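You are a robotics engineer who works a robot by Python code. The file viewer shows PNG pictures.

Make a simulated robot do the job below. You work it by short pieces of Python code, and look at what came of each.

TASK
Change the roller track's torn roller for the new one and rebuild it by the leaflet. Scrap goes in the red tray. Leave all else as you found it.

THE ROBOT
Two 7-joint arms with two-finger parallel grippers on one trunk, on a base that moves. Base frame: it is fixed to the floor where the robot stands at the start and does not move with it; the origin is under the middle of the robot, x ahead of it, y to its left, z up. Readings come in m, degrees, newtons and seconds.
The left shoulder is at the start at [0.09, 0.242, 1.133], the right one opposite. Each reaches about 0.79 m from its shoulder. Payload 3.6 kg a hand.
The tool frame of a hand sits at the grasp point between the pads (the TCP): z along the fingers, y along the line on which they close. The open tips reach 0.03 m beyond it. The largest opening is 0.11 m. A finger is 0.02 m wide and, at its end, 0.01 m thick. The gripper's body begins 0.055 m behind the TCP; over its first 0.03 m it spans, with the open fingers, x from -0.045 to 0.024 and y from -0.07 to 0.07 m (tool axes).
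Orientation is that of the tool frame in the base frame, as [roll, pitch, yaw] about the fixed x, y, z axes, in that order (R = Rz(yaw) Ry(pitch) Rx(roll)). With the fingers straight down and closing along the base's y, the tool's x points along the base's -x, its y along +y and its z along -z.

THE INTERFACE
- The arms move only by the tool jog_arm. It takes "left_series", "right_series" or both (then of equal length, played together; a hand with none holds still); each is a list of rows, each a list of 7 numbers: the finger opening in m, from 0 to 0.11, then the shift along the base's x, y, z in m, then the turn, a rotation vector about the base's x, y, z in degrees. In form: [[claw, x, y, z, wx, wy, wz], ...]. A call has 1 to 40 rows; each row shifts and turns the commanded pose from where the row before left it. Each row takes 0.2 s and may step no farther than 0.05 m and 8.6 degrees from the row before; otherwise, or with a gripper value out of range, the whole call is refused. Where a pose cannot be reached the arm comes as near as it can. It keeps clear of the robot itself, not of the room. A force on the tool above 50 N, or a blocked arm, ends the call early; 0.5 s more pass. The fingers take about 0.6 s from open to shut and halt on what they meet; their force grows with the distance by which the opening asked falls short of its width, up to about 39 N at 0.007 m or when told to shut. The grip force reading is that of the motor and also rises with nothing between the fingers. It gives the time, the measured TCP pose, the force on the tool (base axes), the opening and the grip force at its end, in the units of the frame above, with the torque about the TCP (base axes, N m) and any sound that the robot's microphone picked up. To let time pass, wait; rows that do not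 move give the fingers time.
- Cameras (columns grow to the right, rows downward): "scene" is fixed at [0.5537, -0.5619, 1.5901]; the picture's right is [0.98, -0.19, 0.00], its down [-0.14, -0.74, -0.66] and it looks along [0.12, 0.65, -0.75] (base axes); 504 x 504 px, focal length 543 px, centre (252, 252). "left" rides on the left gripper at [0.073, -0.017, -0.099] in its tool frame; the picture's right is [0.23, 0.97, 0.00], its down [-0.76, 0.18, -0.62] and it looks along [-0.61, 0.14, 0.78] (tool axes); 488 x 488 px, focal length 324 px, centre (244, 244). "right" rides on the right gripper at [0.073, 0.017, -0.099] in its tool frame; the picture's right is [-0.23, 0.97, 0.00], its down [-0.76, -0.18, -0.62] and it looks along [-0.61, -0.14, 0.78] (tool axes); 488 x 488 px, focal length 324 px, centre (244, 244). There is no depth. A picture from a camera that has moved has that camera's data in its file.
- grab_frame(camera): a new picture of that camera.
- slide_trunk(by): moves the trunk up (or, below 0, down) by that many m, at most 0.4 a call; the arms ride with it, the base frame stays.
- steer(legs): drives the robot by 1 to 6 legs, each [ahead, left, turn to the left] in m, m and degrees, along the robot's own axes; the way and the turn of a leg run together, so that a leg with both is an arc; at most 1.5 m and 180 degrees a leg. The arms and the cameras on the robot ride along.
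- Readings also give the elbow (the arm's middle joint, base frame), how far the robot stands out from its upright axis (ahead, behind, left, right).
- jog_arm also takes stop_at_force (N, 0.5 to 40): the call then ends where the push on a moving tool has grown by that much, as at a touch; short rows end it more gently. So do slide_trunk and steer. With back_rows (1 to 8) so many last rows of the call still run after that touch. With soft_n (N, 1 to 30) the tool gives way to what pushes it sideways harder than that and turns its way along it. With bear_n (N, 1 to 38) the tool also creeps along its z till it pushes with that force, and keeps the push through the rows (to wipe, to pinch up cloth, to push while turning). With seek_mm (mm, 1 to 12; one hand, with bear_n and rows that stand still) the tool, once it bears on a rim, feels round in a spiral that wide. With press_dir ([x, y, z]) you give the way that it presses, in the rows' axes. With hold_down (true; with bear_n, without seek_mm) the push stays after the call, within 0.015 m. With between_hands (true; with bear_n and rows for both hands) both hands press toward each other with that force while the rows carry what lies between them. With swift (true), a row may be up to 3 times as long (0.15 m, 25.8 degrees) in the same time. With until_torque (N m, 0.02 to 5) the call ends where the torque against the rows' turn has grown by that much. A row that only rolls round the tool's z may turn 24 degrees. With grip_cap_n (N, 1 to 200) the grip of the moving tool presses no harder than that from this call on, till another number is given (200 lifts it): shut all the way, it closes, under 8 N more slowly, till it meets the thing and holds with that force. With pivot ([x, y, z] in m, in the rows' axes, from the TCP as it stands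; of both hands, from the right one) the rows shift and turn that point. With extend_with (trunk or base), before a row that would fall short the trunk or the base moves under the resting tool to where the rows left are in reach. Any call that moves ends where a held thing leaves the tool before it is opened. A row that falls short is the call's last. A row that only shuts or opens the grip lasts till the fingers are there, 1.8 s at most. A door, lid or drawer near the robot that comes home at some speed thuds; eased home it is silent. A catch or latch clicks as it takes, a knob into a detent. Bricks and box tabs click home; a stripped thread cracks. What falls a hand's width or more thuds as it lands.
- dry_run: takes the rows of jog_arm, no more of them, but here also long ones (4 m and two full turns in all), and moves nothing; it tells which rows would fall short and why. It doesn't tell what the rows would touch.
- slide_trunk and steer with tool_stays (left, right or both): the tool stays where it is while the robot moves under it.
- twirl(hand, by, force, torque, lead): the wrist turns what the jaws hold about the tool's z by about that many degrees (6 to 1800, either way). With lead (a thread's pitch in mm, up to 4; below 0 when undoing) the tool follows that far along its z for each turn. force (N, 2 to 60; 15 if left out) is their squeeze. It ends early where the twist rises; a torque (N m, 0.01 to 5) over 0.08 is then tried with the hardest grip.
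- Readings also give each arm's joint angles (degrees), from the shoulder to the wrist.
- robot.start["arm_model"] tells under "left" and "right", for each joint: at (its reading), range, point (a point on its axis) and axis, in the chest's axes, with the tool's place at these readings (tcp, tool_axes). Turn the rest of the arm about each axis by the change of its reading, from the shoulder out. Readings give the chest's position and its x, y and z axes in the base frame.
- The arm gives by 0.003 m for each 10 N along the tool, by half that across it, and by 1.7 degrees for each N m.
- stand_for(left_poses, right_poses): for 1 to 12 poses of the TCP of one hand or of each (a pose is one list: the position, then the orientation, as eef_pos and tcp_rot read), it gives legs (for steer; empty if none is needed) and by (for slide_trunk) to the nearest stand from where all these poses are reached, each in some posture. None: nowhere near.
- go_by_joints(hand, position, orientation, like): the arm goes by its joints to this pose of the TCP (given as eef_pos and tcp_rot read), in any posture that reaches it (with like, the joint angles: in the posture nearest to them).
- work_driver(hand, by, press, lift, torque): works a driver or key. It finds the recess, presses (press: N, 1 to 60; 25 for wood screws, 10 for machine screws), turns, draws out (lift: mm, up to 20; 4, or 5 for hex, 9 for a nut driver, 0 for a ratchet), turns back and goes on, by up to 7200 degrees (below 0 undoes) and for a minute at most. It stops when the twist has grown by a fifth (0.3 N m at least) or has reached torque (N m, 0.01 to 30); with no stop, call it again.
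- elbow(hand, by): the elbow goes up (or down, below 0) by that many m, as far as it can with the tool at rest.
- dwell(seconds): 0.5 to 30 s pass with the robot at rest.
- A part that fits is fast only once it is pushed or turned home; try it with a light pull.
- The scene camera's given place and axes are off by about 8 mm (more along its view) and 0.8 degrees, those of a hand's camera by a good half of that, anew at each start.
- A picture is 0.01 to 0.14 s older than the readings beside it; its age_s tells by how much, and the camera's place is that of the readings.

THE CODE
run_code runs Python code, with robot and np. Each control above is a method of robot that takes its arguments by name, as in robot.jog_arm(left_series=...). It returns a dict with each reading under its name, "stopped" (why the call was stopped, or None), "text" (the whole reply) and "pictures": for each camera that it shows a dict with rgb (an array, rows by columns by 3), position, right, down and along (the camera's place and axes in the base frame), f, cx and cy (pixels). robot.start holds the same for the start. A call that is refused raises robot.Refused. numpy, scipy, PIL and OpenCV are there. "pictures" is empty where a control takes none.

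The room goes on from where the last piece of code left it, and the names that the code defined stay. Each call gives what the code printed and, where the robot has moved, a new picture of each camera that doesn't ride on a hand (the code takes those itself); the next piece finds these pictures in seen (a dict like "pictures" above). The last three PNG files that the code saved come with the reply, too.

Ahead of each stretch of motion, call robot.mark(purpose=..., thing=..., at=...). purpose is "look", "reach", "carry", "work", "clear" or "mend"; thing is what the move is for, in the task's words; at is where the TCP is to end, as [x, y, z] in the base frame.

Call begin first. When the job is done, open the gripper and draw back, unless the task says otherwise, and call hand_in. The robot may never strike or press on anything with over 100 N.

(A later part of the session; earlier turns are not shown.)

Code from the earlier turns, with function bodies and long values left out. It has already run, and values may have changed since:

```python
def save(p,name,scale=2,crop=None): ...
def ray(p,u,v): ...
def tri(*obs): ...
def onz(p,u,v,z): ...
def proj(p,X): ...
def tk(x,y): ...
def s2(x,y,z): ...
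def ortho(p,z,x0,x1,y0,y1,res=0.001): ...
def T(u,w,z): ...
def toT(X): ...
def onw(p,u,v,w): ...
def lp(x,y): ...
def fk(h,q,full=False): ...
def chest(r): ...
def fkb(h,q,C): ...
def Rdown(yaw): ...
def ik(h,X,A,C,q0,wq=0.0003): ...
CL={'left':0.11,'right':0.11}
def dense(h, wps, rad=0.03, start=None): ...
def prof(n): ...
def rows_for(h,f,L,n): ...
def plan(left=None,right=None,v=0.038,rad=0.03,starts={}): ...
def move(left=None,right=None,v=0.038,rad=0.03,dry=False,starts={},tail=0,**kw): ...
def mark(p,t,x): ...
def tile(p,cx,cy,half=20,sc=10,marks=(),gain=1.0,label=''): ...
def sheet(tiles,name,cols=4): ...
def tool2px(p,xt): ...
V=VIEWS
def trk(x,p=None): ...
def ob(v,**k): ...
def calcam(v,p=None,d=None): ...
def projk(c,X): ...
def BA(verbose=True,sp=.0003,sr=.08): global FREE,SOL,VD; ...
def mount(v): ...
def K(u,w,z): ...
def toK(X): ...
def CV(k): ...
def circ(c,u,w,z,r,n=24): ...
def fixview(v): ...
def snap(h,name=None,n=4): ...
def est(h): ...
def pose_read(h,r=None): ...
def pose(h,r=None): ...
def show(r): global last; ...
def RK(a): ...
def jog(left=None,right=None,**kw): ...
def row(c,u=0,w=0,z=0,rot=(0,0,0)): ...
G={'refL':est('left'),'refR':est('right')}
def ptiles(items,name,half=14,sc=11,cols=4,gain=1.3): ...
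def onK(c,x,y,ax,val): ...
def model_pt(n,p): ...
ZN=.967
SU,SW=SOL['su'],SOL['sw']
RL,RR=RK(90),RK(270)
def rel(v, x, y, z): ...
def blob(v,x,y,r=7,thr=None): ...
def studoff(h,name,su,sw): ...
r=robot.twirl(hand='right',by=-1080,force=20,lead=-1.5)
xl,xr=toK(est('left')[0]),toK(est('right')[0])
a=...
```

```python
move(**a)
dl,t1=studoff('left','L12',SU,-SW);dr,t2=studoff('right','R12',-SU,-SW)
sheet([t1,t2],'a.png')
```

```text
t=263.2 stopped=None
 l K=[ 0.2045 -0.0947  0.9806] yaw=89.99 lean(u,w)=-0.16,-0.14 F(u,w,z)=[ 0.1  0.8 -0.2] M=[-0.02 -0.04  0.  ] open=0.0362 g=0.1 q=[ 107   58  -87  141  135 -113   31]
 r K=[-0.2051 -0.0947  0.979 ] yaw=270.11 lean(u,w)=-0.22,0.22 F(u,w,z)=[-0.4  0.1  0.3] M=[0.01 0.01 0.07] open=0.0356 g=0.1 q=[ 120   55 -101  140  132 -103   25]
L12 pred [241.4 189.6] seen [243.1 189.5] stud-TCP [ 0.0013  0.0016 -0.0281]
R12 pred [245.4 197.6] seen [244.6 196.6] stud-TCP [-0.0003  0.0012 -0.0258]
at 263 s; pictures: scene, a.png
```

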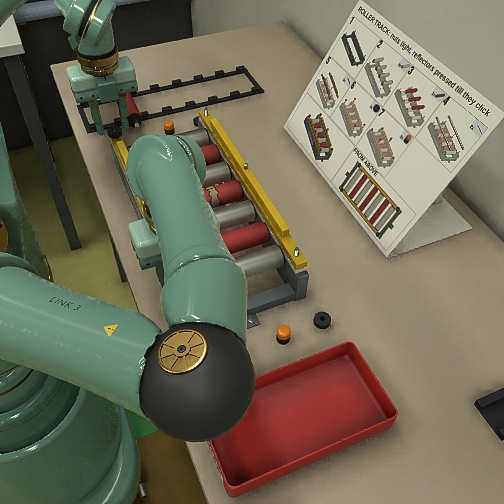

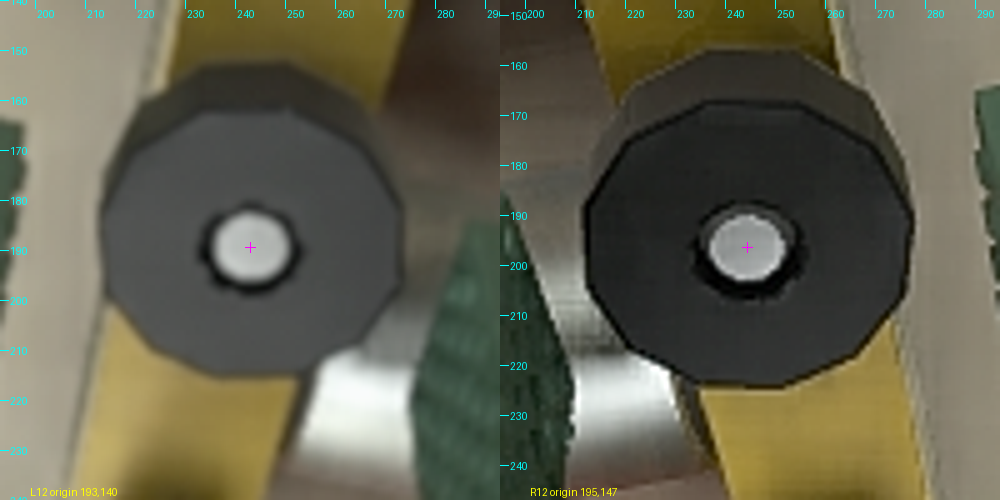

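```python
ob('L12',s_NL=(243.1,189.5,.3));ob('R12',s_NR=(244.6,196.6,.3));ob('L8',s_FL=(238.8,207.5,.3));ob('R9',s_FR=(247.5,209.5,.3))
xl,xr=toK(est('left')[0]),toK(est('right')[0])
move(left=[(K(xl[0]+dl[0],xl[1]+dl[1],ZN),RL,.032)],right=[(K(xr[0]+dr[0],xr[1]+dr[1],ZN),RR,.032)],v=.01)
dl,t1=studoff('left','L13',SU,-SW);dr,t2=studoff('right','R13',-SU,-SW)
def undo(h):
    for i in range(3):
        r=robot.twirl(hand=h,by=-1800,force=22,lead=-1.5,**({'torque':.6} if i==0 else {}));show(r)
        if r['stopped']: break
if np.abs(dl[:2]).max()<.0013:
    mark('work','near left nut',K(SU,-SW,ZN+.013))
    undo('left');snap('left','L14');sheet([tile(V['L14'],242,195,70,5,gain=1.3)],'a.png')
```

```text
t=264.3 stopped=None
 l K=[ 0.207  -0.0923  0.9658] yaw=90.02 lean(u,w)=-0.13,-0.10 F(u,w,z)=[-0.   0.1 -0.2] M=[-0.    0.02  0.  ] open=0.0324 g=0.0 q=[ 105   59  -88  141  132 -112   30]
 r K=[-0.2062 -0.0941  0.967 ] yaw=270.12 lean(u,w)=0.01,-0.32 F(u,w,z)=[-0.3  0.4 -0.2] M=[-0.    0.02  0.02] open=0.0314 g=0.1 q=[ 118   56 -102  140  129 -102   24]
L13 pred [232.9 212.9] seen [238.2 208.9] stud-TCP [ 0.0004 -0.0002 -0.0128]
R13 pred [246.8 215.2] seen [247.8 213.2] stud-TCP [ 0.0005  0.     -0.014 ]
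t=336.1 stopped=None
 l K=[ 0.2065 -0.0919  0.9708] yaw=240.08 lean(u,w)=0.11,-0.15 F(u,w,z)=[0.2 0.9 0.5] M=[-0.02  0.04 -0.01] open=0.0421 g=0.0 q=[ 132   55 -117  141  127  -91  168]
 r K=[-0.2063 -0.0941  0.967 ] yaw=270.12 lean(u,w)=0.02,-0.32 F(u,w,z)=[ 0.3  0.6 -0.1] M=[-0.01 -0.01  0.  ] open=0.0314 g=0.1 q=[ 118   56 -102  140  129 -102   24]
 | fingers rolled: -1050.0 | strokes: 7
t=375.8 stopped=it has come off its thread and is still held
 l K=[ 0.2052 -0.0941  0.9773] yaw=240.64 lean(u,w)=-0.12,-0.30 F(u,w,z)=[ 0.  -0.5 -0.5] M=[-0.    0.01  0.02] open=0.0271 g=23.1 q=[ 135   55 -118  141  129  -90  168]
 r K=[-0.2063 -0.094   0.967 ] yaw=270.12 lean(u,w)=0.02,-0.32 F(u,w,z)=[-0.3  0.1 -0.5] M=[ 0.02 -0.02  0.  ] open=0.0314 g=0.0 q=[ 118   56 -102  140  129 -102   24]
 | fingers rolled: -540.0 | strokes: 4 | stopped: it has come off its thread and is still held
at 376 s; pictures: scene, a.png
```

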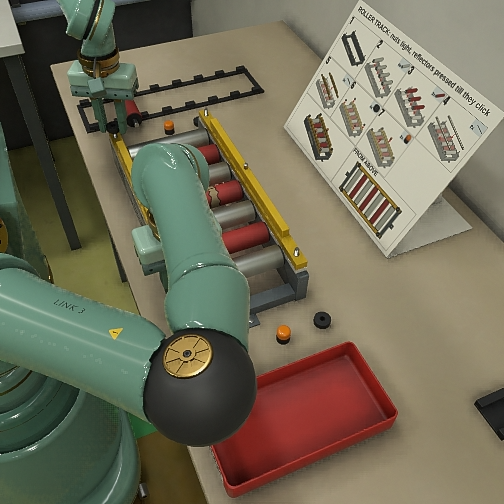

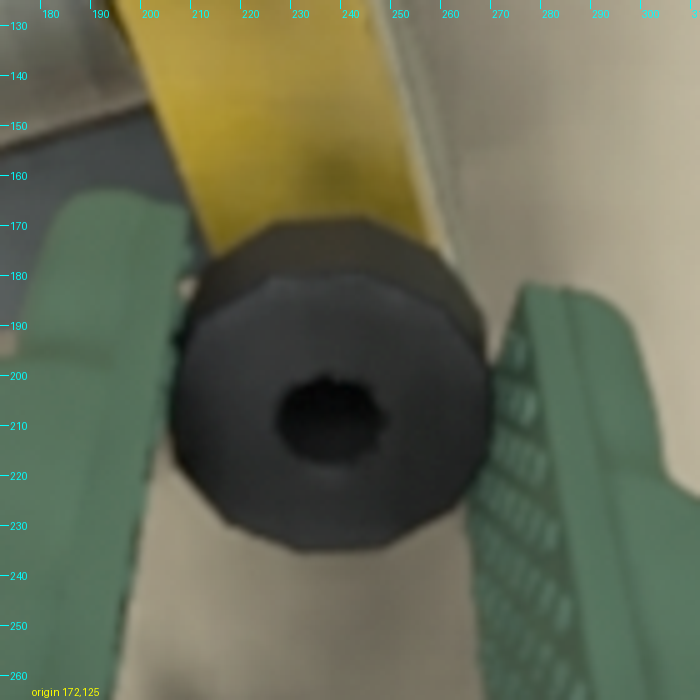

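```python
G['nutNL_off']=est('left')
mark('work','near right nut',K(-SU,-SW,ZN+.013))
undo('right');snap('right','R14');sheet([tile(V['R14'],244,195,70,5,gain=1.3)],'a.png')
```

```text
t=445.6 stopped=None
 l K=[ 0.2052 -0.0937  0.9768] yaw=240.64 lean(u,w)=-0.12,-0.33 F(u,w,z)=[-0.1  0.5  0.1] M=[-0.01 -0.01  0.01] open=0.0268 g=38.4 q=[ 135   55 -118  141  129  -90  168]
 r K=[-0.2055 -0.0938  0.973 ] yaw=131.40 lean(u,w)=-1.06,0.19 F(u,w,z)=[-0.5  1.1  0.6] M=[ 0.   -0.01  0.01] open=0.0422 g=0.1 q=[  84   52  -64  140  144 -137 -174]
 | fingers rolled: -1120.0 | strokes: 7
t=473.3 stopped=it has come off its thread and is still held
 l K=[ 0.2052 -0.0937  0.9768] yaw=240.64 lean(u,w)=-0.12,-0.33 F(u,w,z)=[ 1.   0.4 -0.8] M=[-0.05 -0.    0.  ] open=0.0268 g=38.4 q=[ 135   55 -118  141  129  -90  168]
 r K=[-0.2046 -0.094   0.9792] yaw=131.84 lean(u,w)=-0.73,0.41 F(u,w,z)=[ 0.4 -0.6  0.2] M=[ 0.03 -0.01  0.  ] open=0.0268 g=22.6 q=[  83   51  -61  140  147 -139 -172]
 | fingers rolled: -360.0 | strokes: 3 | stopped: it has come off its thread and is still held
at 473 s; pictures: scene, a.png
```

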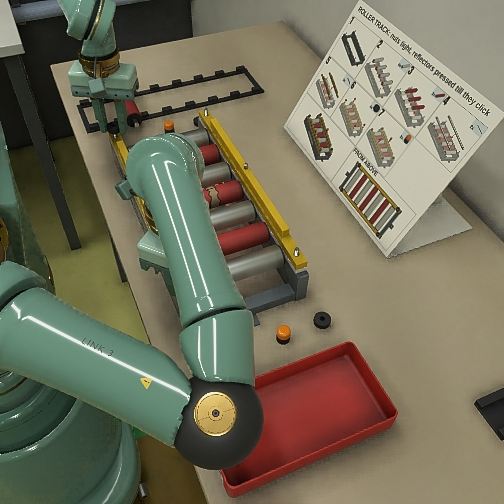

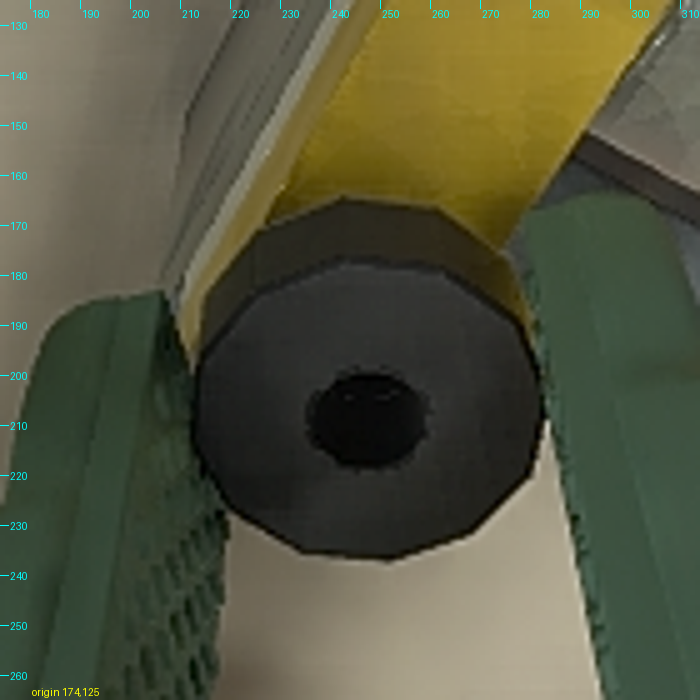

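```python
G['nutNR_off']=est('right');CL.update(left=.018,right=.018)
xl,xr=toK(est('left')[0]),toK(est('right')[0])
mark('carry','near nuts',K(.29,-.10,.885))
a=dict(left=[(K(xl[0],xl[1],1.0),None,None),(K(.25,-.097,1.01),RK(180),None),(K(.29,-.10,.99),RK(115),None),(K(.29,-.10,.94),RL,None),(K(.29,-.10,.890),None,None)],
       right=[(K(xr[0],xr[1],1.0),None,None),(K(-.25,-.097,1.01),RK(35),None),(K(-.29,-.10,.99),RK(300),None),(K(-.29,-.10,.94),RR,None),(K(-.29,-.10,.8925),None,None)])
move(**a,rad=.012,dry=True,v=.041)
move(**a,rad=.012,v=.041)
jog(left=[row(.018,z=-.002)]*6,right=[row(.018,z=-.002)]*6,stop_at_force=2.5)
```

```text
31 every row is in reach
t=480.0 stopped=None
 l K=[ 0.2901 -0.1002  0.8896] yaw=89.88 lean(u,w)=0.12,-0.11 F(u,w,z)=[ 0.4 -0.  -0.2] M=[-0.    0.01 -0.01] open=0.0268 g=38.1 q=[ 101   77 -102  141  110  -99    5]
 r K=[-0.2906 -0.0989  0.8915] yaw=270.23 lean(u,w)=-0.33,-0.03 F(u,w,z)=[0.1 0.7 0.7] M=[ 0.   -0.02 -0.01] open=0.0266 g=37.7 q=[  97   75  -98  141  111 -101    7]
t=481.5 stopped=stopped in row 5 (left hand): the force on the tool changed by as much as was asked; the commanded pose now lies on the row's line, as far along as the tool got
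 l K=[ 0.2901 -0.0997  0.8831] yaw=89.96 lean(u,w)=0.00,-0.13 F(u,w,z)=[-0.   0.1  1.1] M=[0.01 0.   0.  ] open=0.0268 g=38.3 q=[  99   77 -102  141  108  -98    5]
 r K=[-0.2891 -0.0993  0.8858] yaw=270.36 lean(u,w)=-0.33,-0.03 F(u,w,z)=[-0.7 -0.4 -0.4] M=[ 0.03 -0.   -0.01] open=0.0266 g=38.1 q=[  96   74  -98  141  110 -100    7]
 | stopped in row 5 (left hand): the force on the tool changed by as much as was asked; the commanded pose now lies on the row's line, as far along as the tool got
at 482 s; pictures: scene
```

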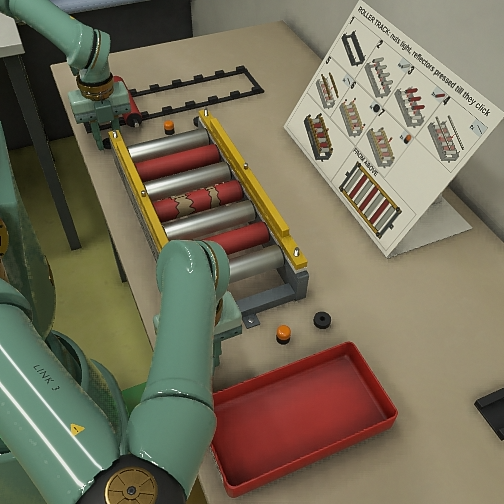

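```python
G['nutNL_tab']=est('left');G['nutNR_tab']=est('right')
print('leaflet top',onK(CV('S0'),361,-1,0,.205),onK(CV('S0'),504,114,0,-.215))
mark('clear','near nuts',K(.29,-.10,.96))
jog(left=[row(.038)],right=[row(.038)])
snap('left','nNL_tab');snap('right','nNR_tab')
UG=.153
xl,xr=toK(est('left')[0]),toK(est('right')[0])
mark('reach','near rail',K(UG,-SW,ZN))
a=dict(left=[(K(xl[0],xl[1],.97),None,None),(K(.265,-.098,1.005),None,None),(K(UG,-SW,1.005),RL,.03),(K(UG,-SW,ZN),None,.026)],right=[(K(xr[0],xr[1],.97),None,None),(K(-.265,-.098,1.005),None,None),(K(-UG,-SW,1.005),RR,.03),(K(-UG,-SW,ZN),None,.026)])
move(**a,dry=True)
move(**a,v=.033)
save(snap('left','L15'),'l.png');save(snap('right','R15'),'r.png')
```

```text
leaflet top [0.205  0.4263 1.1181] [-0.215   0.4188  1.1207]
t=482.1 stopped=None
 l K=[ 0.2906 -0.1004  0.883 ] yaw=89.97 lean(u,w)=0.01,-0.20 F(u,w,z)=[-0.1  0.1  0.2] M=[-0.01  0.01 -0.01] open=0.0376 g=0.1 q=[  99   77 -102  141  108  -98    5]
 r K=[-0.2904 -0.0994  0.8857] yaw=270.26 lean(u,w)=-0.29,-0.04 F(u,w,z)=[1.2 0.1 0.4] M=[-0.01 -0.    0.03] open=0.0378 g=0.1 q=[  96   75  -98  140  110 -100    7]
10 every row is in reach
t=485.2 stopped=None
 l K=[ 0.1531 -0.0941  0.9673] yaw=89.96 lean(u,w)=-0.04,0.02 F(u,w,z)=[-0.3  0.4 -0.9] M=[ 0.02 -0.01 -0.02] open=0.0270 g=0.2 q=[ 114   46  -97  139  129 -103   34]
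 r K=[-0.1522 -0.0953  0.9666] yaw=270.24 lean(u,w)=-0.03,0.06 F(u,w,z)=[-0.8 -0.6  0.5] M=[ 0.02 -0.01  0.02] open=0.0255 g=0.2 q=[ 110   44  -93  138  130 -106   37]
at 485 s; pictures: scene, l.png, r.png
```

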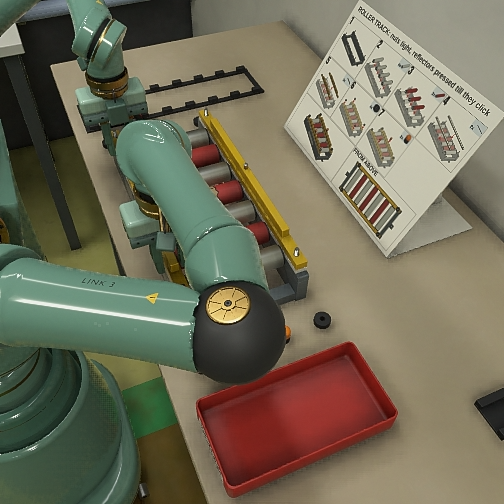

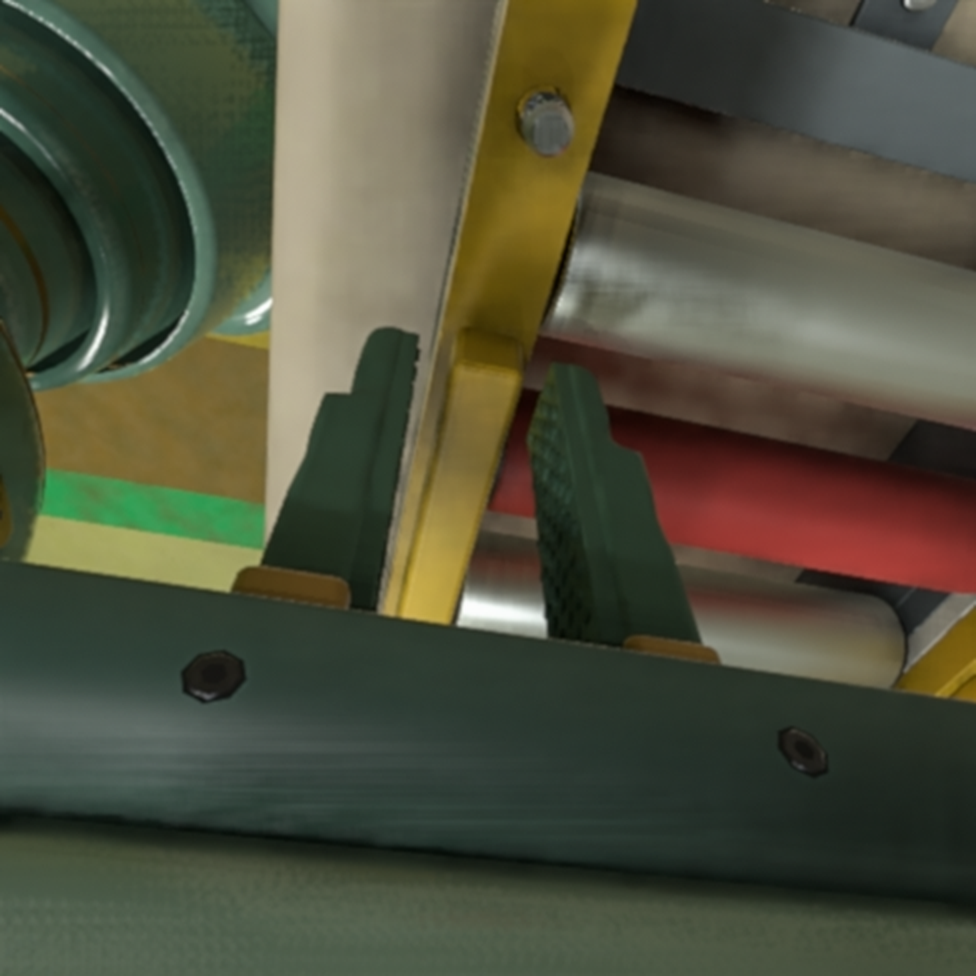

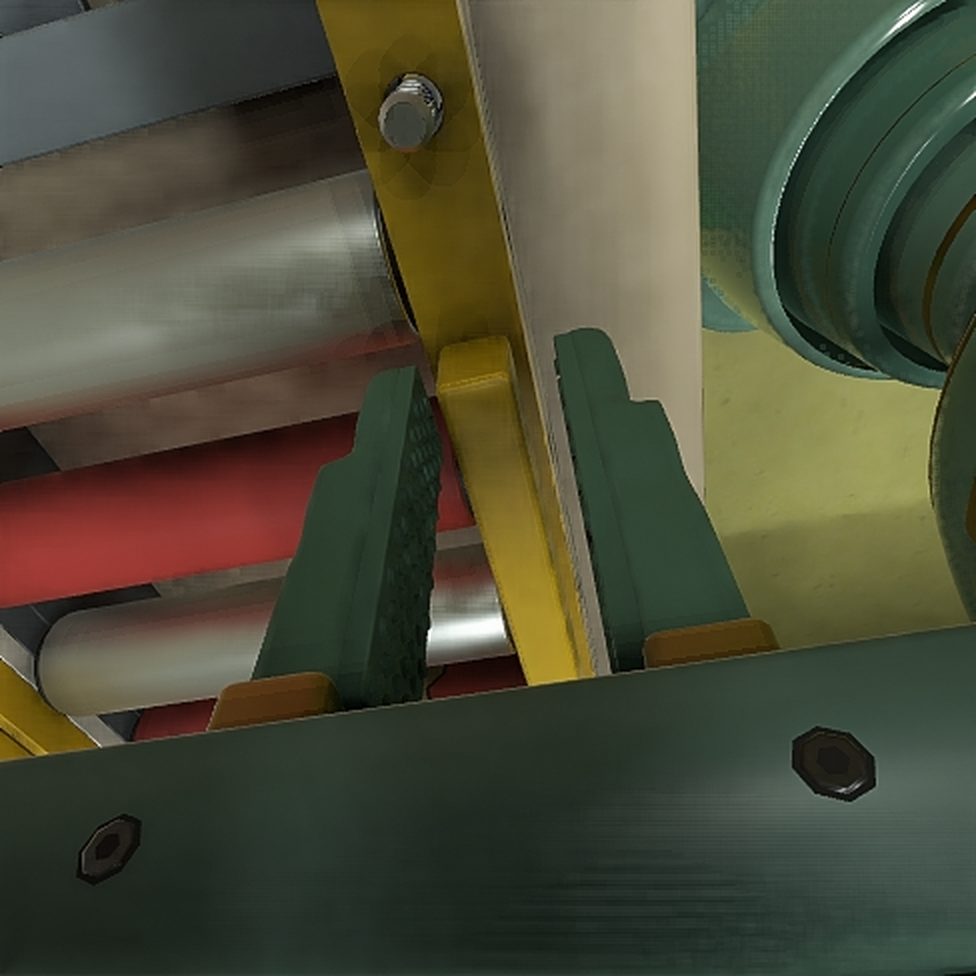

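```python
for k,pts in (('L15',[(453,365),(521,376),(548,130)]),('R15',[(439,391),(513,378),(404,124)])):
    print(k,[rel(V[k],x/2,y/2,z) for (x,y),z in zip(pts,(SOL['rz'],SOL['rz'],SOL['sz']))])
sheet([tile(V['L15'],273,62,25,10,gain=1.3),tile(V['R15'],205,57,25,10,gain=1.3),tile(V['L15'],243,183,25,10,gain=1.3),tile(V['R15'],238,188,25,10,gain=1.3)],'a.png',2)
```

```text
L15 [array([ 0.0115, -0.0072, -0.0119]), array([ 0.0122,  0.006 , -0.0119]), array([ 0.0534, -0.0006, -0.0143])]
R15 [array([-0.0109,  0.008 , -0.0111]), array([-0.0105, -0.0054, -0.0111]), array([-0.0521,  0.0019, -0.0135])]
at 485 s; pictures: a.png
```

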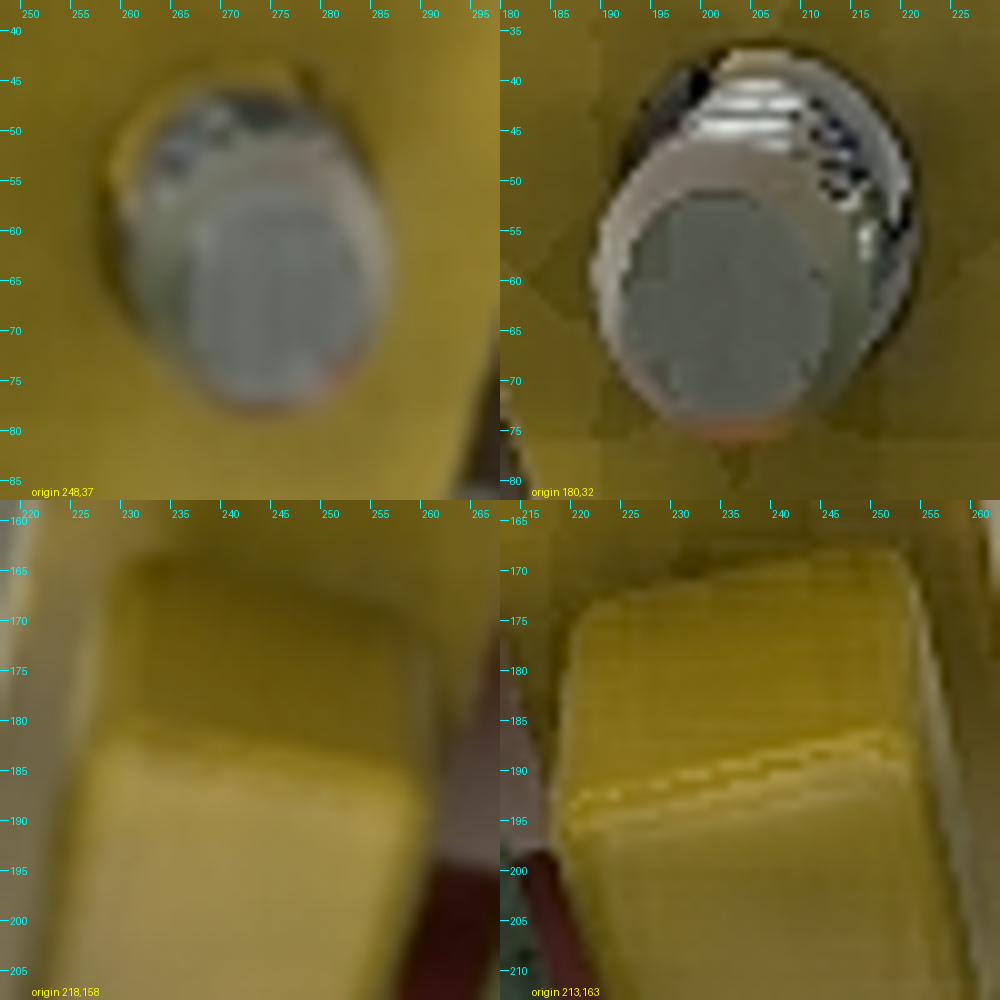

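```python
jog(left=[row(.02,0,-.0006),row(.005)],right=[row(.02,0,.0014),row(.005)])
G['railN_L']=est('left');G['railN_R']=est('right');snap('left','railN_L0');snap('right','railN_R0')
mark('carry','near rail',K(UG,.178,.899))
jog(left=[row(.005,z=.005)]*7,right=[row(.005,z=.005)]*7,stop_at_force=15)
snap('left','railN_L1');snap('right','railN_R1')
sheet([tile(V['railN_L0'],273,55,40,6,gain=1.3),tile(V['railN_R0'],205,50,40,6,gain=1.3),tile(V['railN_L1'],273,55,40,6,gain=1.3),tile(V['railN_R1'],205,50,40,6,gain=1.3)],'a.png',2)
```

```text
t=485.9 stopped=None
 l K=[ 0.1525 -0.094   0.9679] yaw=90.12 lean(u,w)=-0.03,0.06 F(u,w,z)=[1.7 0.4 2.4] M=[ 0.04 -0.03  0.06] open=0.0135 g=31.5 q=[ 114   46  -97  139  129 -103   35]
 r K=[-0.1532 -0.0935  0.9669] yaw=270.30 lean(u,w)=-0.03,0.04 F(u,w,z)=[-1.5 -1.8  0.7] M=[0.01 0.04 0.04] open=0.0136 g=33.1 q=[ 110   44  -93  138  130 -106   36]
t=487.8 stopped=None
 l K=[ 0.1526 -0.0949  1.002 ] yaw=90.13 lean(u,w)=-0.04,0.02 F(u,w,z)=[ 2.4 -0.2 -1.5] M=[-0.03 -0.27  0.02] open=0.0135 g=31.2 q=[ 120   46  -95  138  138 -104   34]
 r K=[-0.1518 -0.0933  1.001 ] yaw=270.27 lean(u,w)=-0.09,0.11 F(u,w,z)=[-2.3 -0.  -1.1] M=[0.05 0.17 0.1 ] open=0.0136 g=32.9 q=[ 116   44  -91  137  138 -108   36]
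at 488 s; pictures: scene, a.png
```

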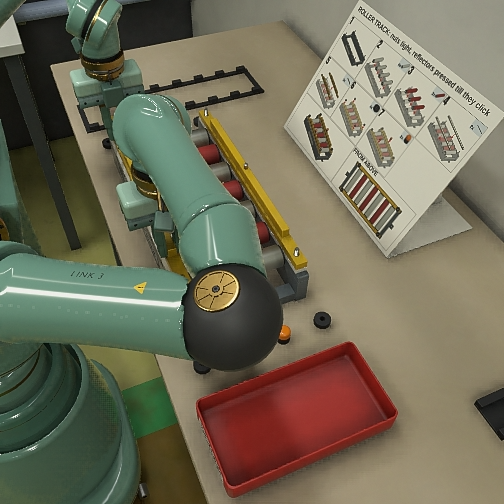

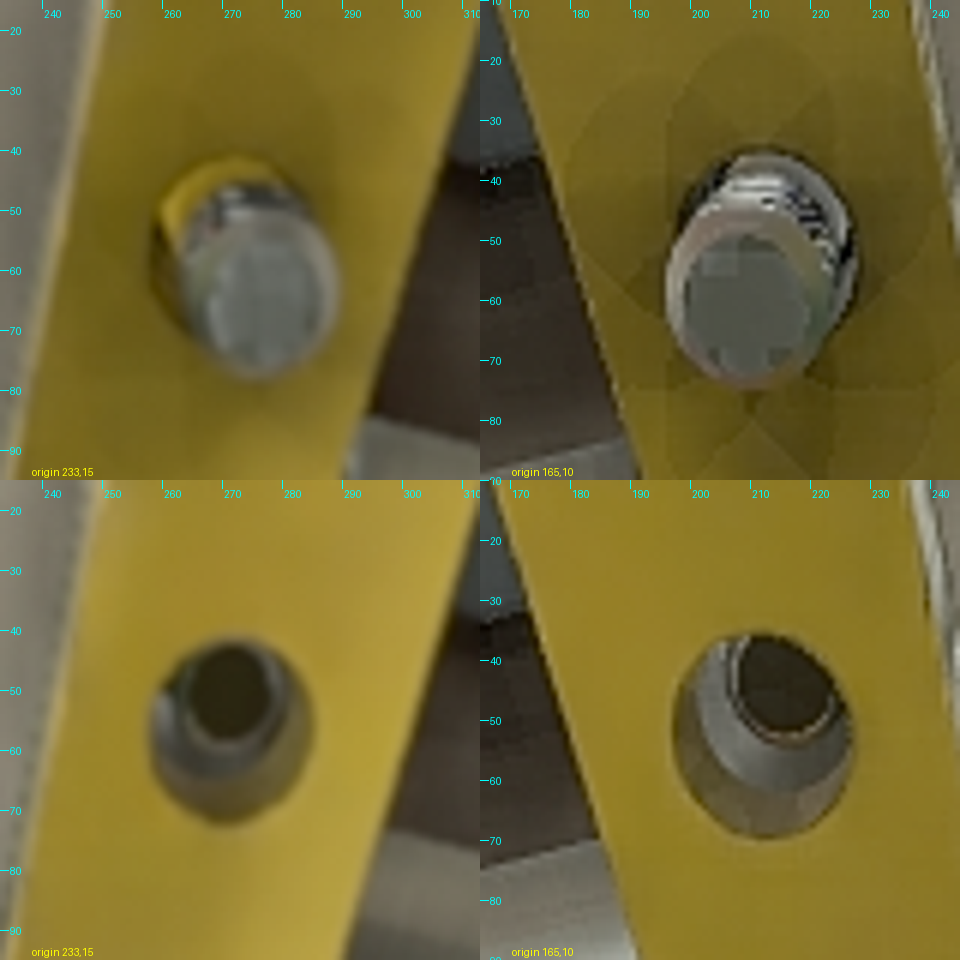

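```python
def both(ds,v=.028,rad=.025,dry=False,claw=None,**kw):
    # same shifts (track axes, summed from the present pose) for both hands
    a={}
    for h in ('left','right'):
        x=toK(est(h)[0]);a[h]=[(K(*(x+np.array(d))),None,claw) for d in ds]
    return move(**a,v=v,rad=rad,dry=dry,**kw)
def mid(): return (toK(est('left')[0])+toK(est('right')[0]))/2
def both_to(ps,**kw):
    m=mid();return both([np.array(p)-m for p in ps],**kw)
def down(c,n=6,step=.002,f=2.5,hands=('left','right')):
    return jog(**{h:[row(c,z=-step)]*n for h in hands},stop_at_force=f)
m=mid()
ps=[(m[0],m[1],1.03),(m[0],.178,1.03),(m[0],.178,.905)]
both_to(ps,dry=True);both_to(ps)
save(snap('left'),'l.png',1.5);save(snap('right'),'r.png',1.5)
```

```text
18 every row is in reach
t=491.9 stopped=None
 l K=[0.1531 0.179  0.9048] yaw=89.93 lean(u,w)=-0.12,0.04 F(u,w,z)=[ 1.7  0.1 -1.3] M=[-0.   -0.03 -0.07] open=0.0135 g=31.8 q=[  97   24  -90   68  121 -106  -12]
 r K=[-0.1534  0.1804  0.9026] yaw=270.17 lean(u,w)=0.31,0.05 F(u,w,z)=[-2.2 -0.6 -1.7] M=[0.01 0.05 0.29] open=0.0136 g=32.4 q=[  95   21  -86   66  119 -108  -12]
at 492 s; pictures: scene, l.png, r.png
```

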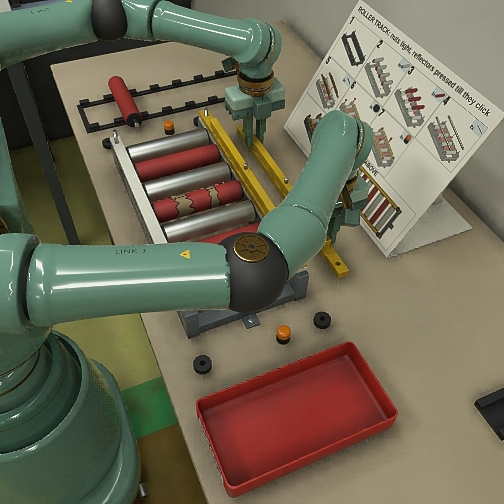

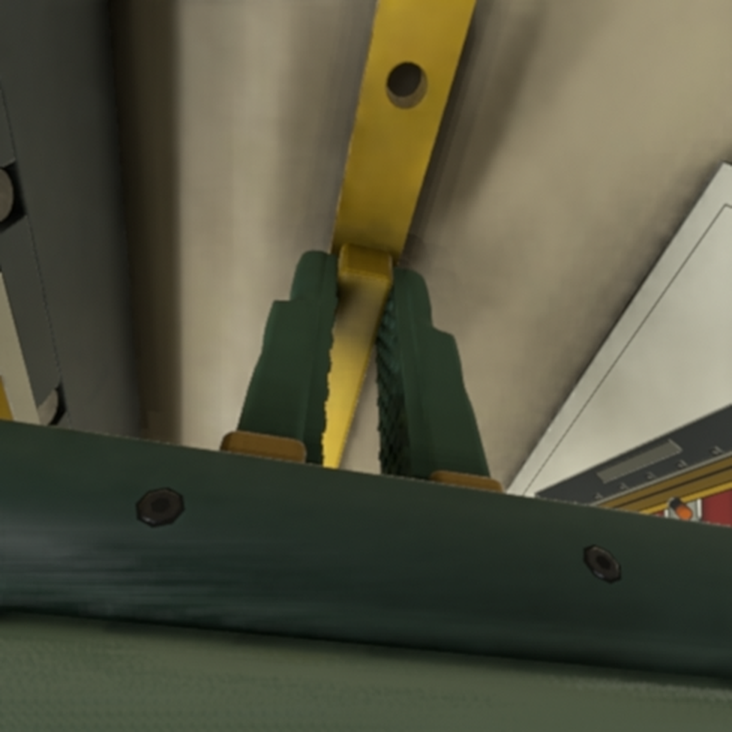

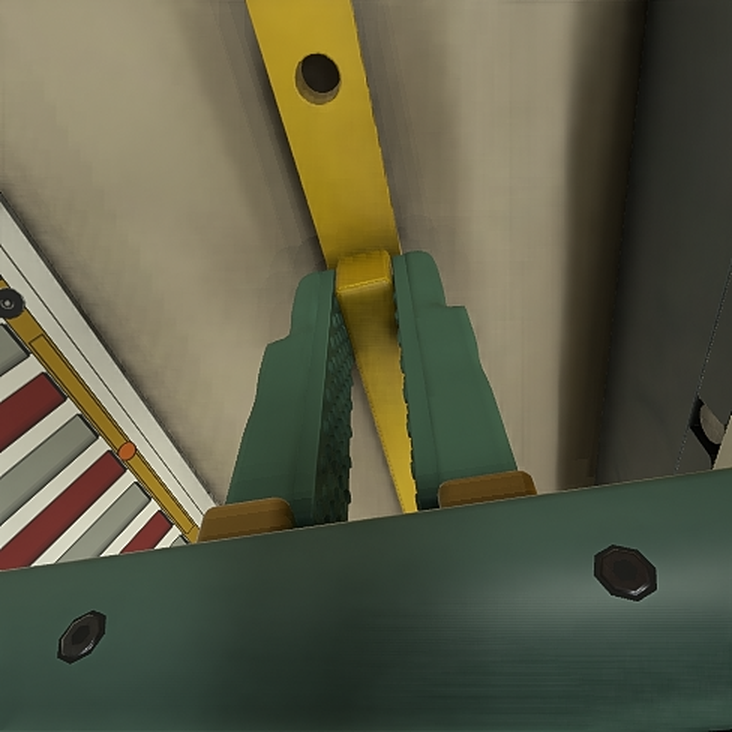

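```python
down(.005,7,.002,3)
```

```text
t=493.6 stopped=stopped in row 6 (left hand): the force on the tool changed by as much as was asked; the commanded pose now lies on the row's line, as far along as the tool got
 l K=[0.1533 0.1785 0.8972] yaw=90.08 lean(u,w)=-0.20,0.01 F(u,w,z)=[1.9 0.6 1.2] M=[ 0.11 -0.02  0.1 ] open=0.0135 g=31.9 q=[  97   24  -90   68  120 -105  -12]
 r K=[-0.1524  0.18    0.8971] yaw=270.19 lean(u,w)=0.23,-0.04 F(u,w,z)=[ 0.1 -0.2 -1.9] M=[-0.22  0.03  0.06] open=0.0136 g=33.3 q=[  95   21  -86   65  118 -107  -12]
 | stopped in row 6 (left hand): the force on the tool changed by as much as was asked; the commanded pose now lies on the row's line, as far along as the tool got
at 494 s; pictures: scene
```

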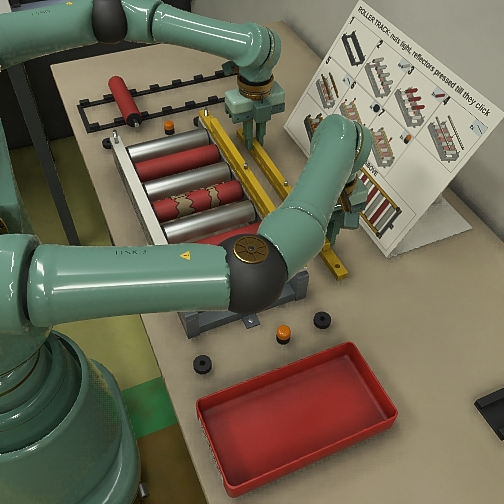

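```python
jog(left=[row(.005),row(.026)],right=[row(.005,z=-.0012),row(.026)])
G['railN_tabL']=est('left');G['railN_tabR']=est('right');snap('left','railN_tabL');snap('right','railN_tabR')
mark('reach','far rail',K(UG,SW,ZN))
xl,xr=toK(est('left')[0]),toK(est('right')[0])
a=dict(left=[(K(xl[0],xl[1],1.005),None,None),(K(UG,SW,1.005),RL,None),(K(UG,SW,ZN),None,.026)],right=[(K(xr[0],xr[1],1.005),None,None),(K(-UG,SW,1.005),RR,None),(K(-UG,SW,ZN),None,.026)])
move(**a,v=.033,rad=.025)
snap('left','L16');snap('right','R16')
sheet([tile(V['L16'],273,62,25,10,gain=1.3),tile(V['R16'],205,57,25,10,gain=1.3),tile(V['L16'],243,183,25,10,gain=1.3),tile(V['R16'],238,188,25,10,gain=1.3)],'a.png',2)
```

```text
t=494.3 stopped=None
 l K=[0.1529 0.1786 0.8966] yaw=90.11 lean(u,w)=-0.19,-0.06 F(u,w,z)=[-0.3  0.5  0.7] M=[-0.    0.02 -0.03] open=0.0254 g=0.1 q=[  97   24  -90   68  120 -105  -12]
 r K=[-0.1515  0.1796  0.8962] yaw=270.19 lean(u,w)=0.17,-0.05 F(u,w,z)=[-0.5  0.4  0.1] M=[-0.02 -0.04  0.03] open=0.0256 g=0.0 q=[  95   21  -86   65  118 -107  -12]
t=496.8 stopped=None
 l K=[0.1536 0.0932 0.9684] yaw=89.61 lean(u,w)=0.11,0.02 F(u,w,z)=[ 0.7 -0.3 -0.6] M=[ 0.02  0.04 -0.01] open=0.0254 g=0.2 q=[ 106   35  -91   96  130 -111    7]
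 r K=[-0.1539  0.0957  0.9658] yaw=269.76 lean(u,w)=-0.06,-0.10 F(u,w,z)=[-0.8  0.1  0.5] M=[ 0.   -0.02  0.  ] open=0.0256 g=0.1 q=[ 104   33  -89   94  130 -113    9]
at 497 s; pictures: scene, a.png
```

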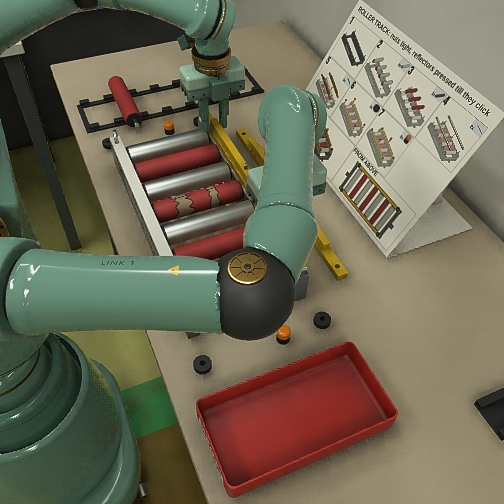

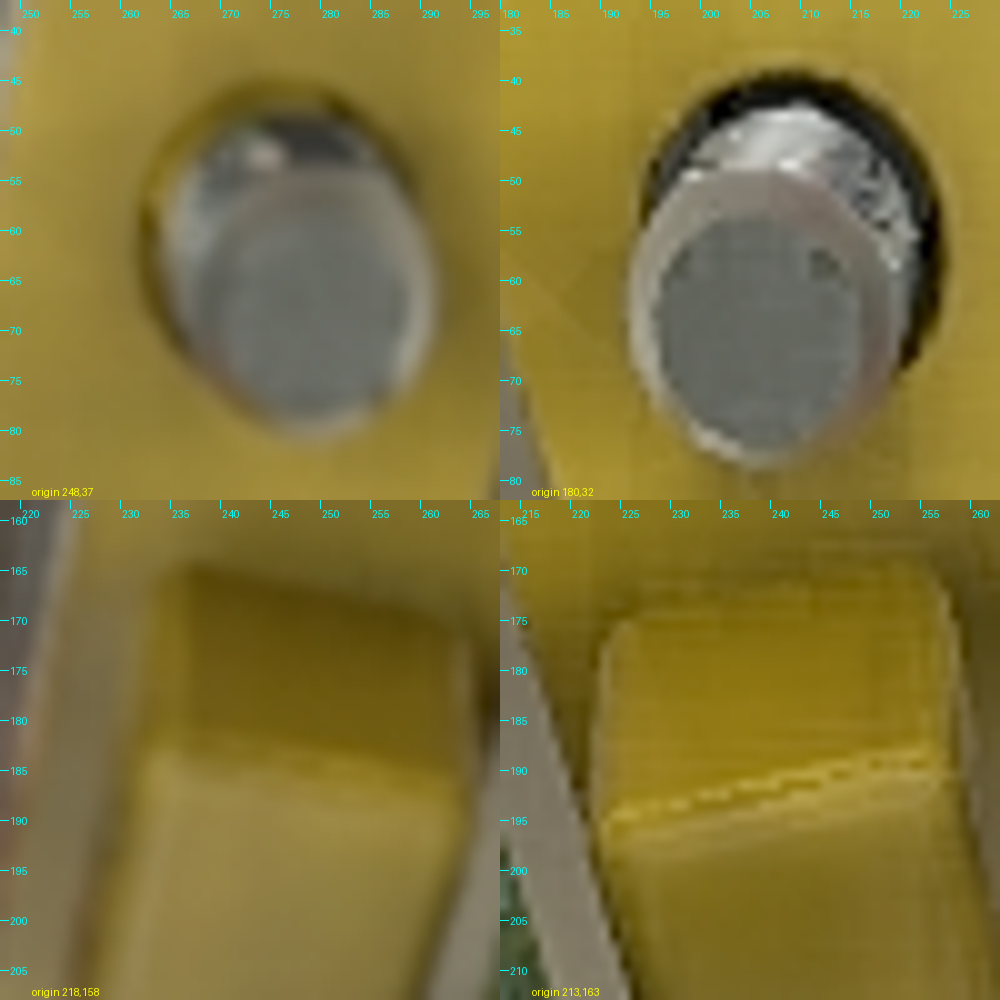

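```python
print(rel(V['railN_L0'],276,65.5,SOL['sz']),rel(V['railN_R0'],209.5,60.5,SOL['sz']))
dl=rel(V['L16'],279.2,68.5,SOL['sz']);dr=rel(V['R16'],205.7,65.5,SOL['sz']);print(dl,dr)
jog(left=[row(.02,0,dl[1]),row(.005)],right=[row(.02,0,dr[1]),row(.005)])
G['railF_L']=est('left');G['railF_R']=est('right');snap('left','railF_L0');snap('right','railF_R0')
mark('carry','far rail',K(UG,.142,.897))
r=jog(left=[row(.005,z=.005)]*7,right=[row(.005,z=.005)]*7,stop_at_force=15)
snap('left','railF_L1');snap('right','railF_R1')
sheet([tile(V['railF_L0'],273,55,40,6,gain=1.3),tile(V['railF_R0'],205,50,40,6,gain=1.3),tile(V['railF_L1'],273,55,40,6,gain=1.3),tile(V['railF_R1'],205,50,40,6,gain=1.3)],'a.png',2)
```

```text
[ 0.0532  0.0001 -0.0154] [-0.0518 -0.0001 -0.014 ]
[ 0.0525  0.0018 -0.0159] [-0.0511  0.0005 -0.0125]
t=497.7 stopped=None
 l K=[0.1535 0.0961 0.9687] yaw=89.62 lean(u,w)=0.08,-0.01 F(u,w,z)=[-1.  -0.5 -0.4] M=[-0.22 -0.09 -0.03] open=0.0132 g=33.0 q=[ 106   35  -91   95  130 -111    6]
 r K=[-0.1534  0.0943  0.9674] yaw=269.62 lean(u,w)=0.10,-0.01 F(u,w,z)=[ 1.  -0.3  0.9] M=[0.12 0.1  0.02] open=0.0135 g=33.1 q=[ 104   33  -89   94  130 -113    9]
t=499.5 stopped=None
 l K=[0.153  0.0957 1.0021] yaw=89.52 lean(u,w)=0.13,0.19 F(u,w,z)=[-1.6 -0.8 -1.9] M=[ 0.09  0.05 -0.08] open=0.0132 g=32.8 q=[ 110   34  -91   94  135 -114    8]
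 r K=[-0.1543  0.0945  1.0012] yaw=269.60 lean(u,w)=0.05,0.11 F(u,w,z)=[ 1.1  0.8 -2.4] M=[-0.08 -0.05 -0.06] open=0.0135 g=32.6 q=[ 108   33  -89   93  135 -116   10]
at 500 s; pictures: scene, a.png
```

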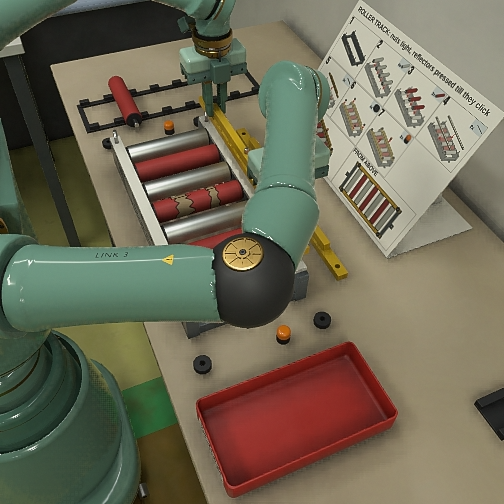

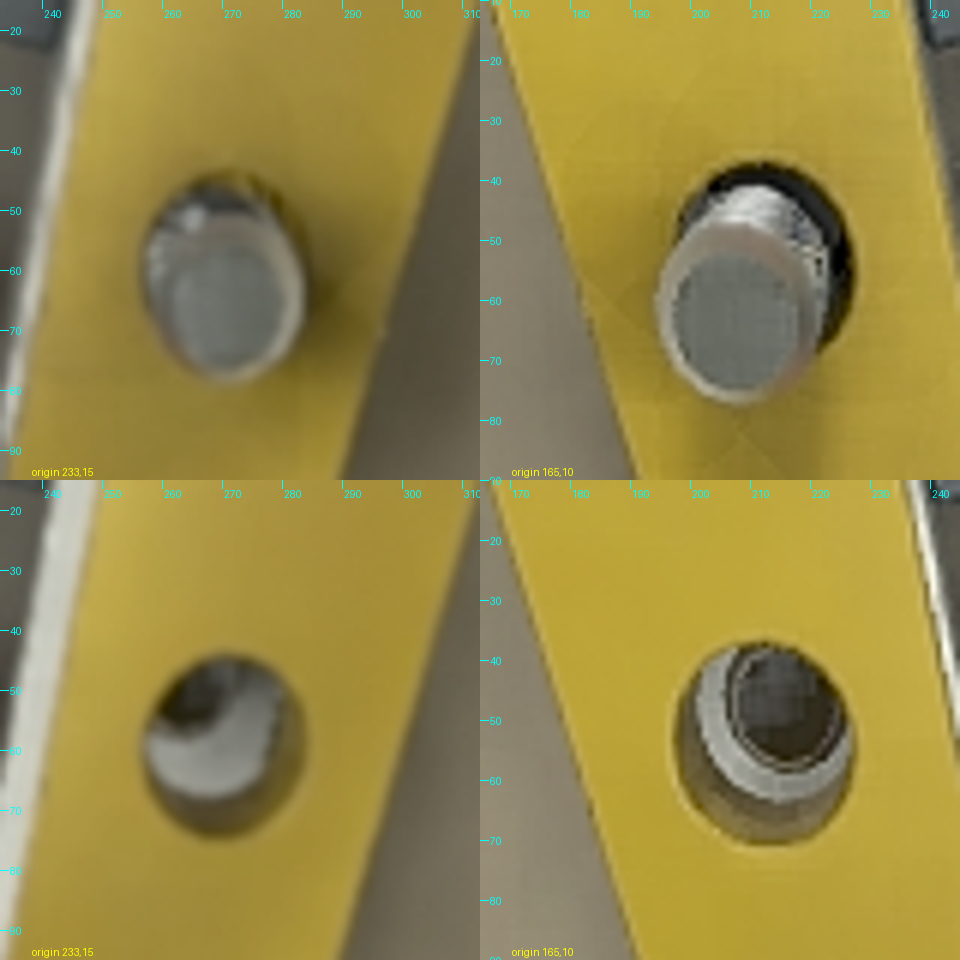

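```python
m=mid()
both_to([(m[0],m[1]+.01,1.008),(m[0],.144,1.008),(m[0],.144,.903)],v=.025,rad=.015)
down(.005,6,.002,3)
save(snap('left'),'l.png',1.5);save(snap('right'),'r.png',1.5)
```

```text
t=501.8 stopped=None
 l K=[0.1525 0.1437 0.9045] yaw=89.63 lean(u,w)=-0.04,0.18 F(u,w,z)=[ 0.3  0.7 -0.8] M=[ 0.1  -0.02 -0.09] open=0.0132 g=32.5 q=[  97   29  -90   80  120 -106   -5]
 r K=[-0.1544  0.143   0.9026] yaw=269.89 lean(u,w)=0.07,0.05 F(u,w,z)=[ 0.7  1.1 -1.7] M=[-0.12 -0.08  0.01] open=0.0135 g=33.3 q=[  95   27  -87   79  119 -108   -4]
t=503.3 stopped=stopped in row 5 (left hand): the force on the tool changed by as much as was asked; the commanded pose now lies on the row's line, as far along as the tool got
 l K=[0.1532 0.1448 0.8982] yaw=89.88 lean(u,w)=0.13,0.22 F(u,w,z)=[ 0.   0.4 -0.4] M=[-0.02 -0.14 -0.06] open=0.0132 g=32.7 q=[  96   29  -90   80  119 -105   -5]
 r K=[-0.1539  0.144   0.8976] yaw=269.89 lean(u,w)=0.08,0.03 F(u,w,z)=[ 0.3 -0.  -1.3] M=[-0.02 -0.02  0.04] open=0.0135 g=33.3 q=[  94   27  -87   79  118 -108   -4]
 | stopped in row 5 (left hand): the force on the tool changed by as much as was asked; the commanded pose now lies on the row's line, as far along as the tool got
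at 503 s; pictures: scene, l.png, r.png
```

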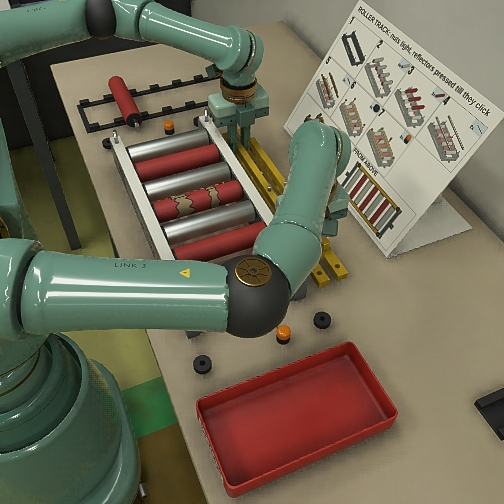

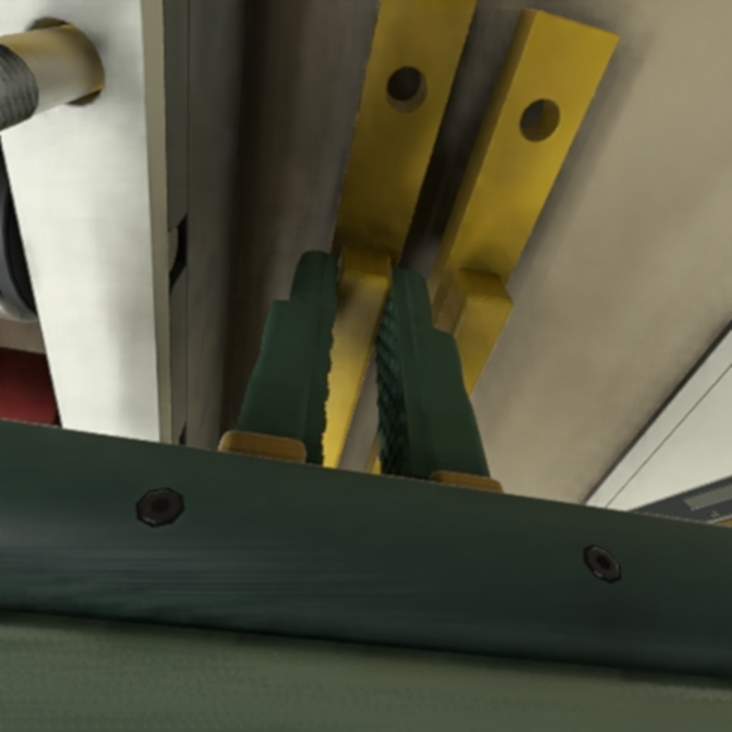

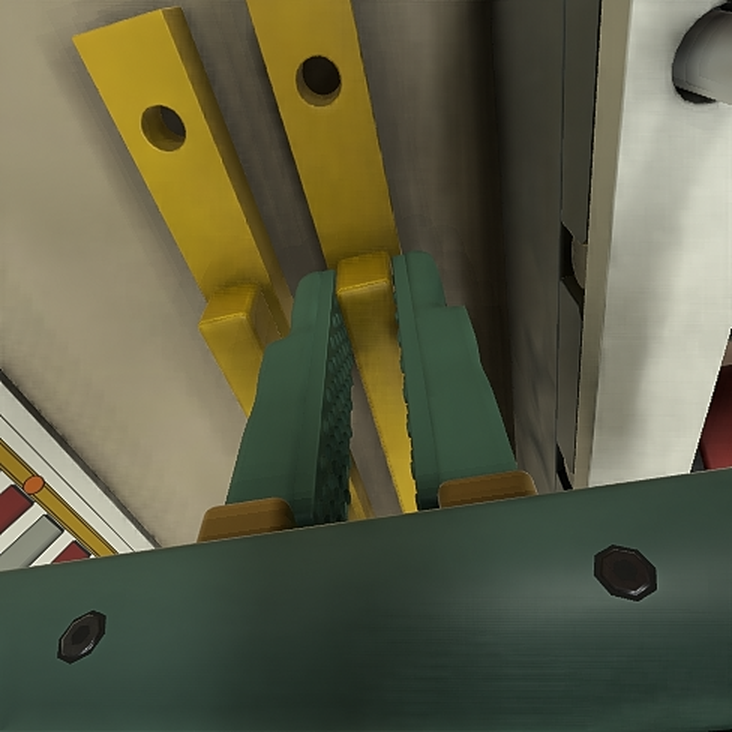

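```python
jog(left=[row(.005,z=-.0004),row(.025)],right=[row(.005,z=-.0008),row(.025)])
G['railF_tabL']=est('left');G['railF_tabR']=est('right');snap('left','railF_tabL');snap('right','railF_tabR')
US=.211;ZS=.945
mark('reach','far strip',K(US,SW,ZS))
xl,xr=toK(est('left')[0]),toK(est('right')[0])
a=dict(left=[(K(xl[0],xl[1],.96),None,None),(K(xl[0]+.01,xl[1]-.003,1.0),None,None),(K(US,SW,1.0),RL,.032),(K(US,SW,ZS+.012),None,None)],right=[(K(xr[0],xr[1],.96),None,None),(K(xr[0]-.01,xr[1]-.003,1.0),None,None),(K(-US,SW,1.0),RR,.032),(K(-US,SW,ZS+.012),None,None)])
move(**a,v=.03,rad=.02)
dl,t1=studoff('left','L17',SU,SW);dr,t2=studoff('right','R17',-SU,SW)
sheet([t1,t2],'a.png');save(V['R17'],'r.png',1.5)
```

```text
t=504.1 stopped=None
 l K=[0.1531 0.144  0.8973] yaw=89.77 lean(u,w)=0.11,0.16 F(u,w,z)=[-0.6 -0.1 -0.2] M=[0.   0.04 0.04] open=0.0243 g=0.0 q=[  96   29  -90   80  119 -105   -5]
 r K=[-0.1532  0.1429  0.8961] yaw=269.80 lean(u,w)=0.17,-0.06 F(u,w,z)=[-0.5 -0.1  0.6] M=[-0.02 -0.01  0.  ] open=0.0246 g=0.1 q=[  94   27  -87   79  118 -108   -4]
t=506.7 stopped=None
 l K=[0.2103 0.0955 0.9574] yaw=89.80 lean(u,w)=0.16,-0.03 F(u,w,z)=[ 0.6  0.9 -0.2] M=[-0.01  0.01  0.02] open=0.0324 g=0.0 q=[ 104   43  -90   98  128 -112    1]
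 r K=[-0.2106  0.0945  0.9571] yaw=269.85 lean(u,w)=-0.24,0.04 F(u,w,z)=[-0.   0.2 -0.1] M=[-0.03 -0.01  0.06] open=0.0318 g=0.1 q=[ 102   41  -87   97  128 -114    3]
L17 pred [231.1 232. ] seen [219.9 244.1] stud-TCP [-0.0124 -0.005  -0.0041]
R17 pred [255.4 239.8] seen [263.1 250.5] stud-TCP [ 0.012  -0.0031 -0.0045]
at 507 s; pictures: scene, a.png, r.png
```

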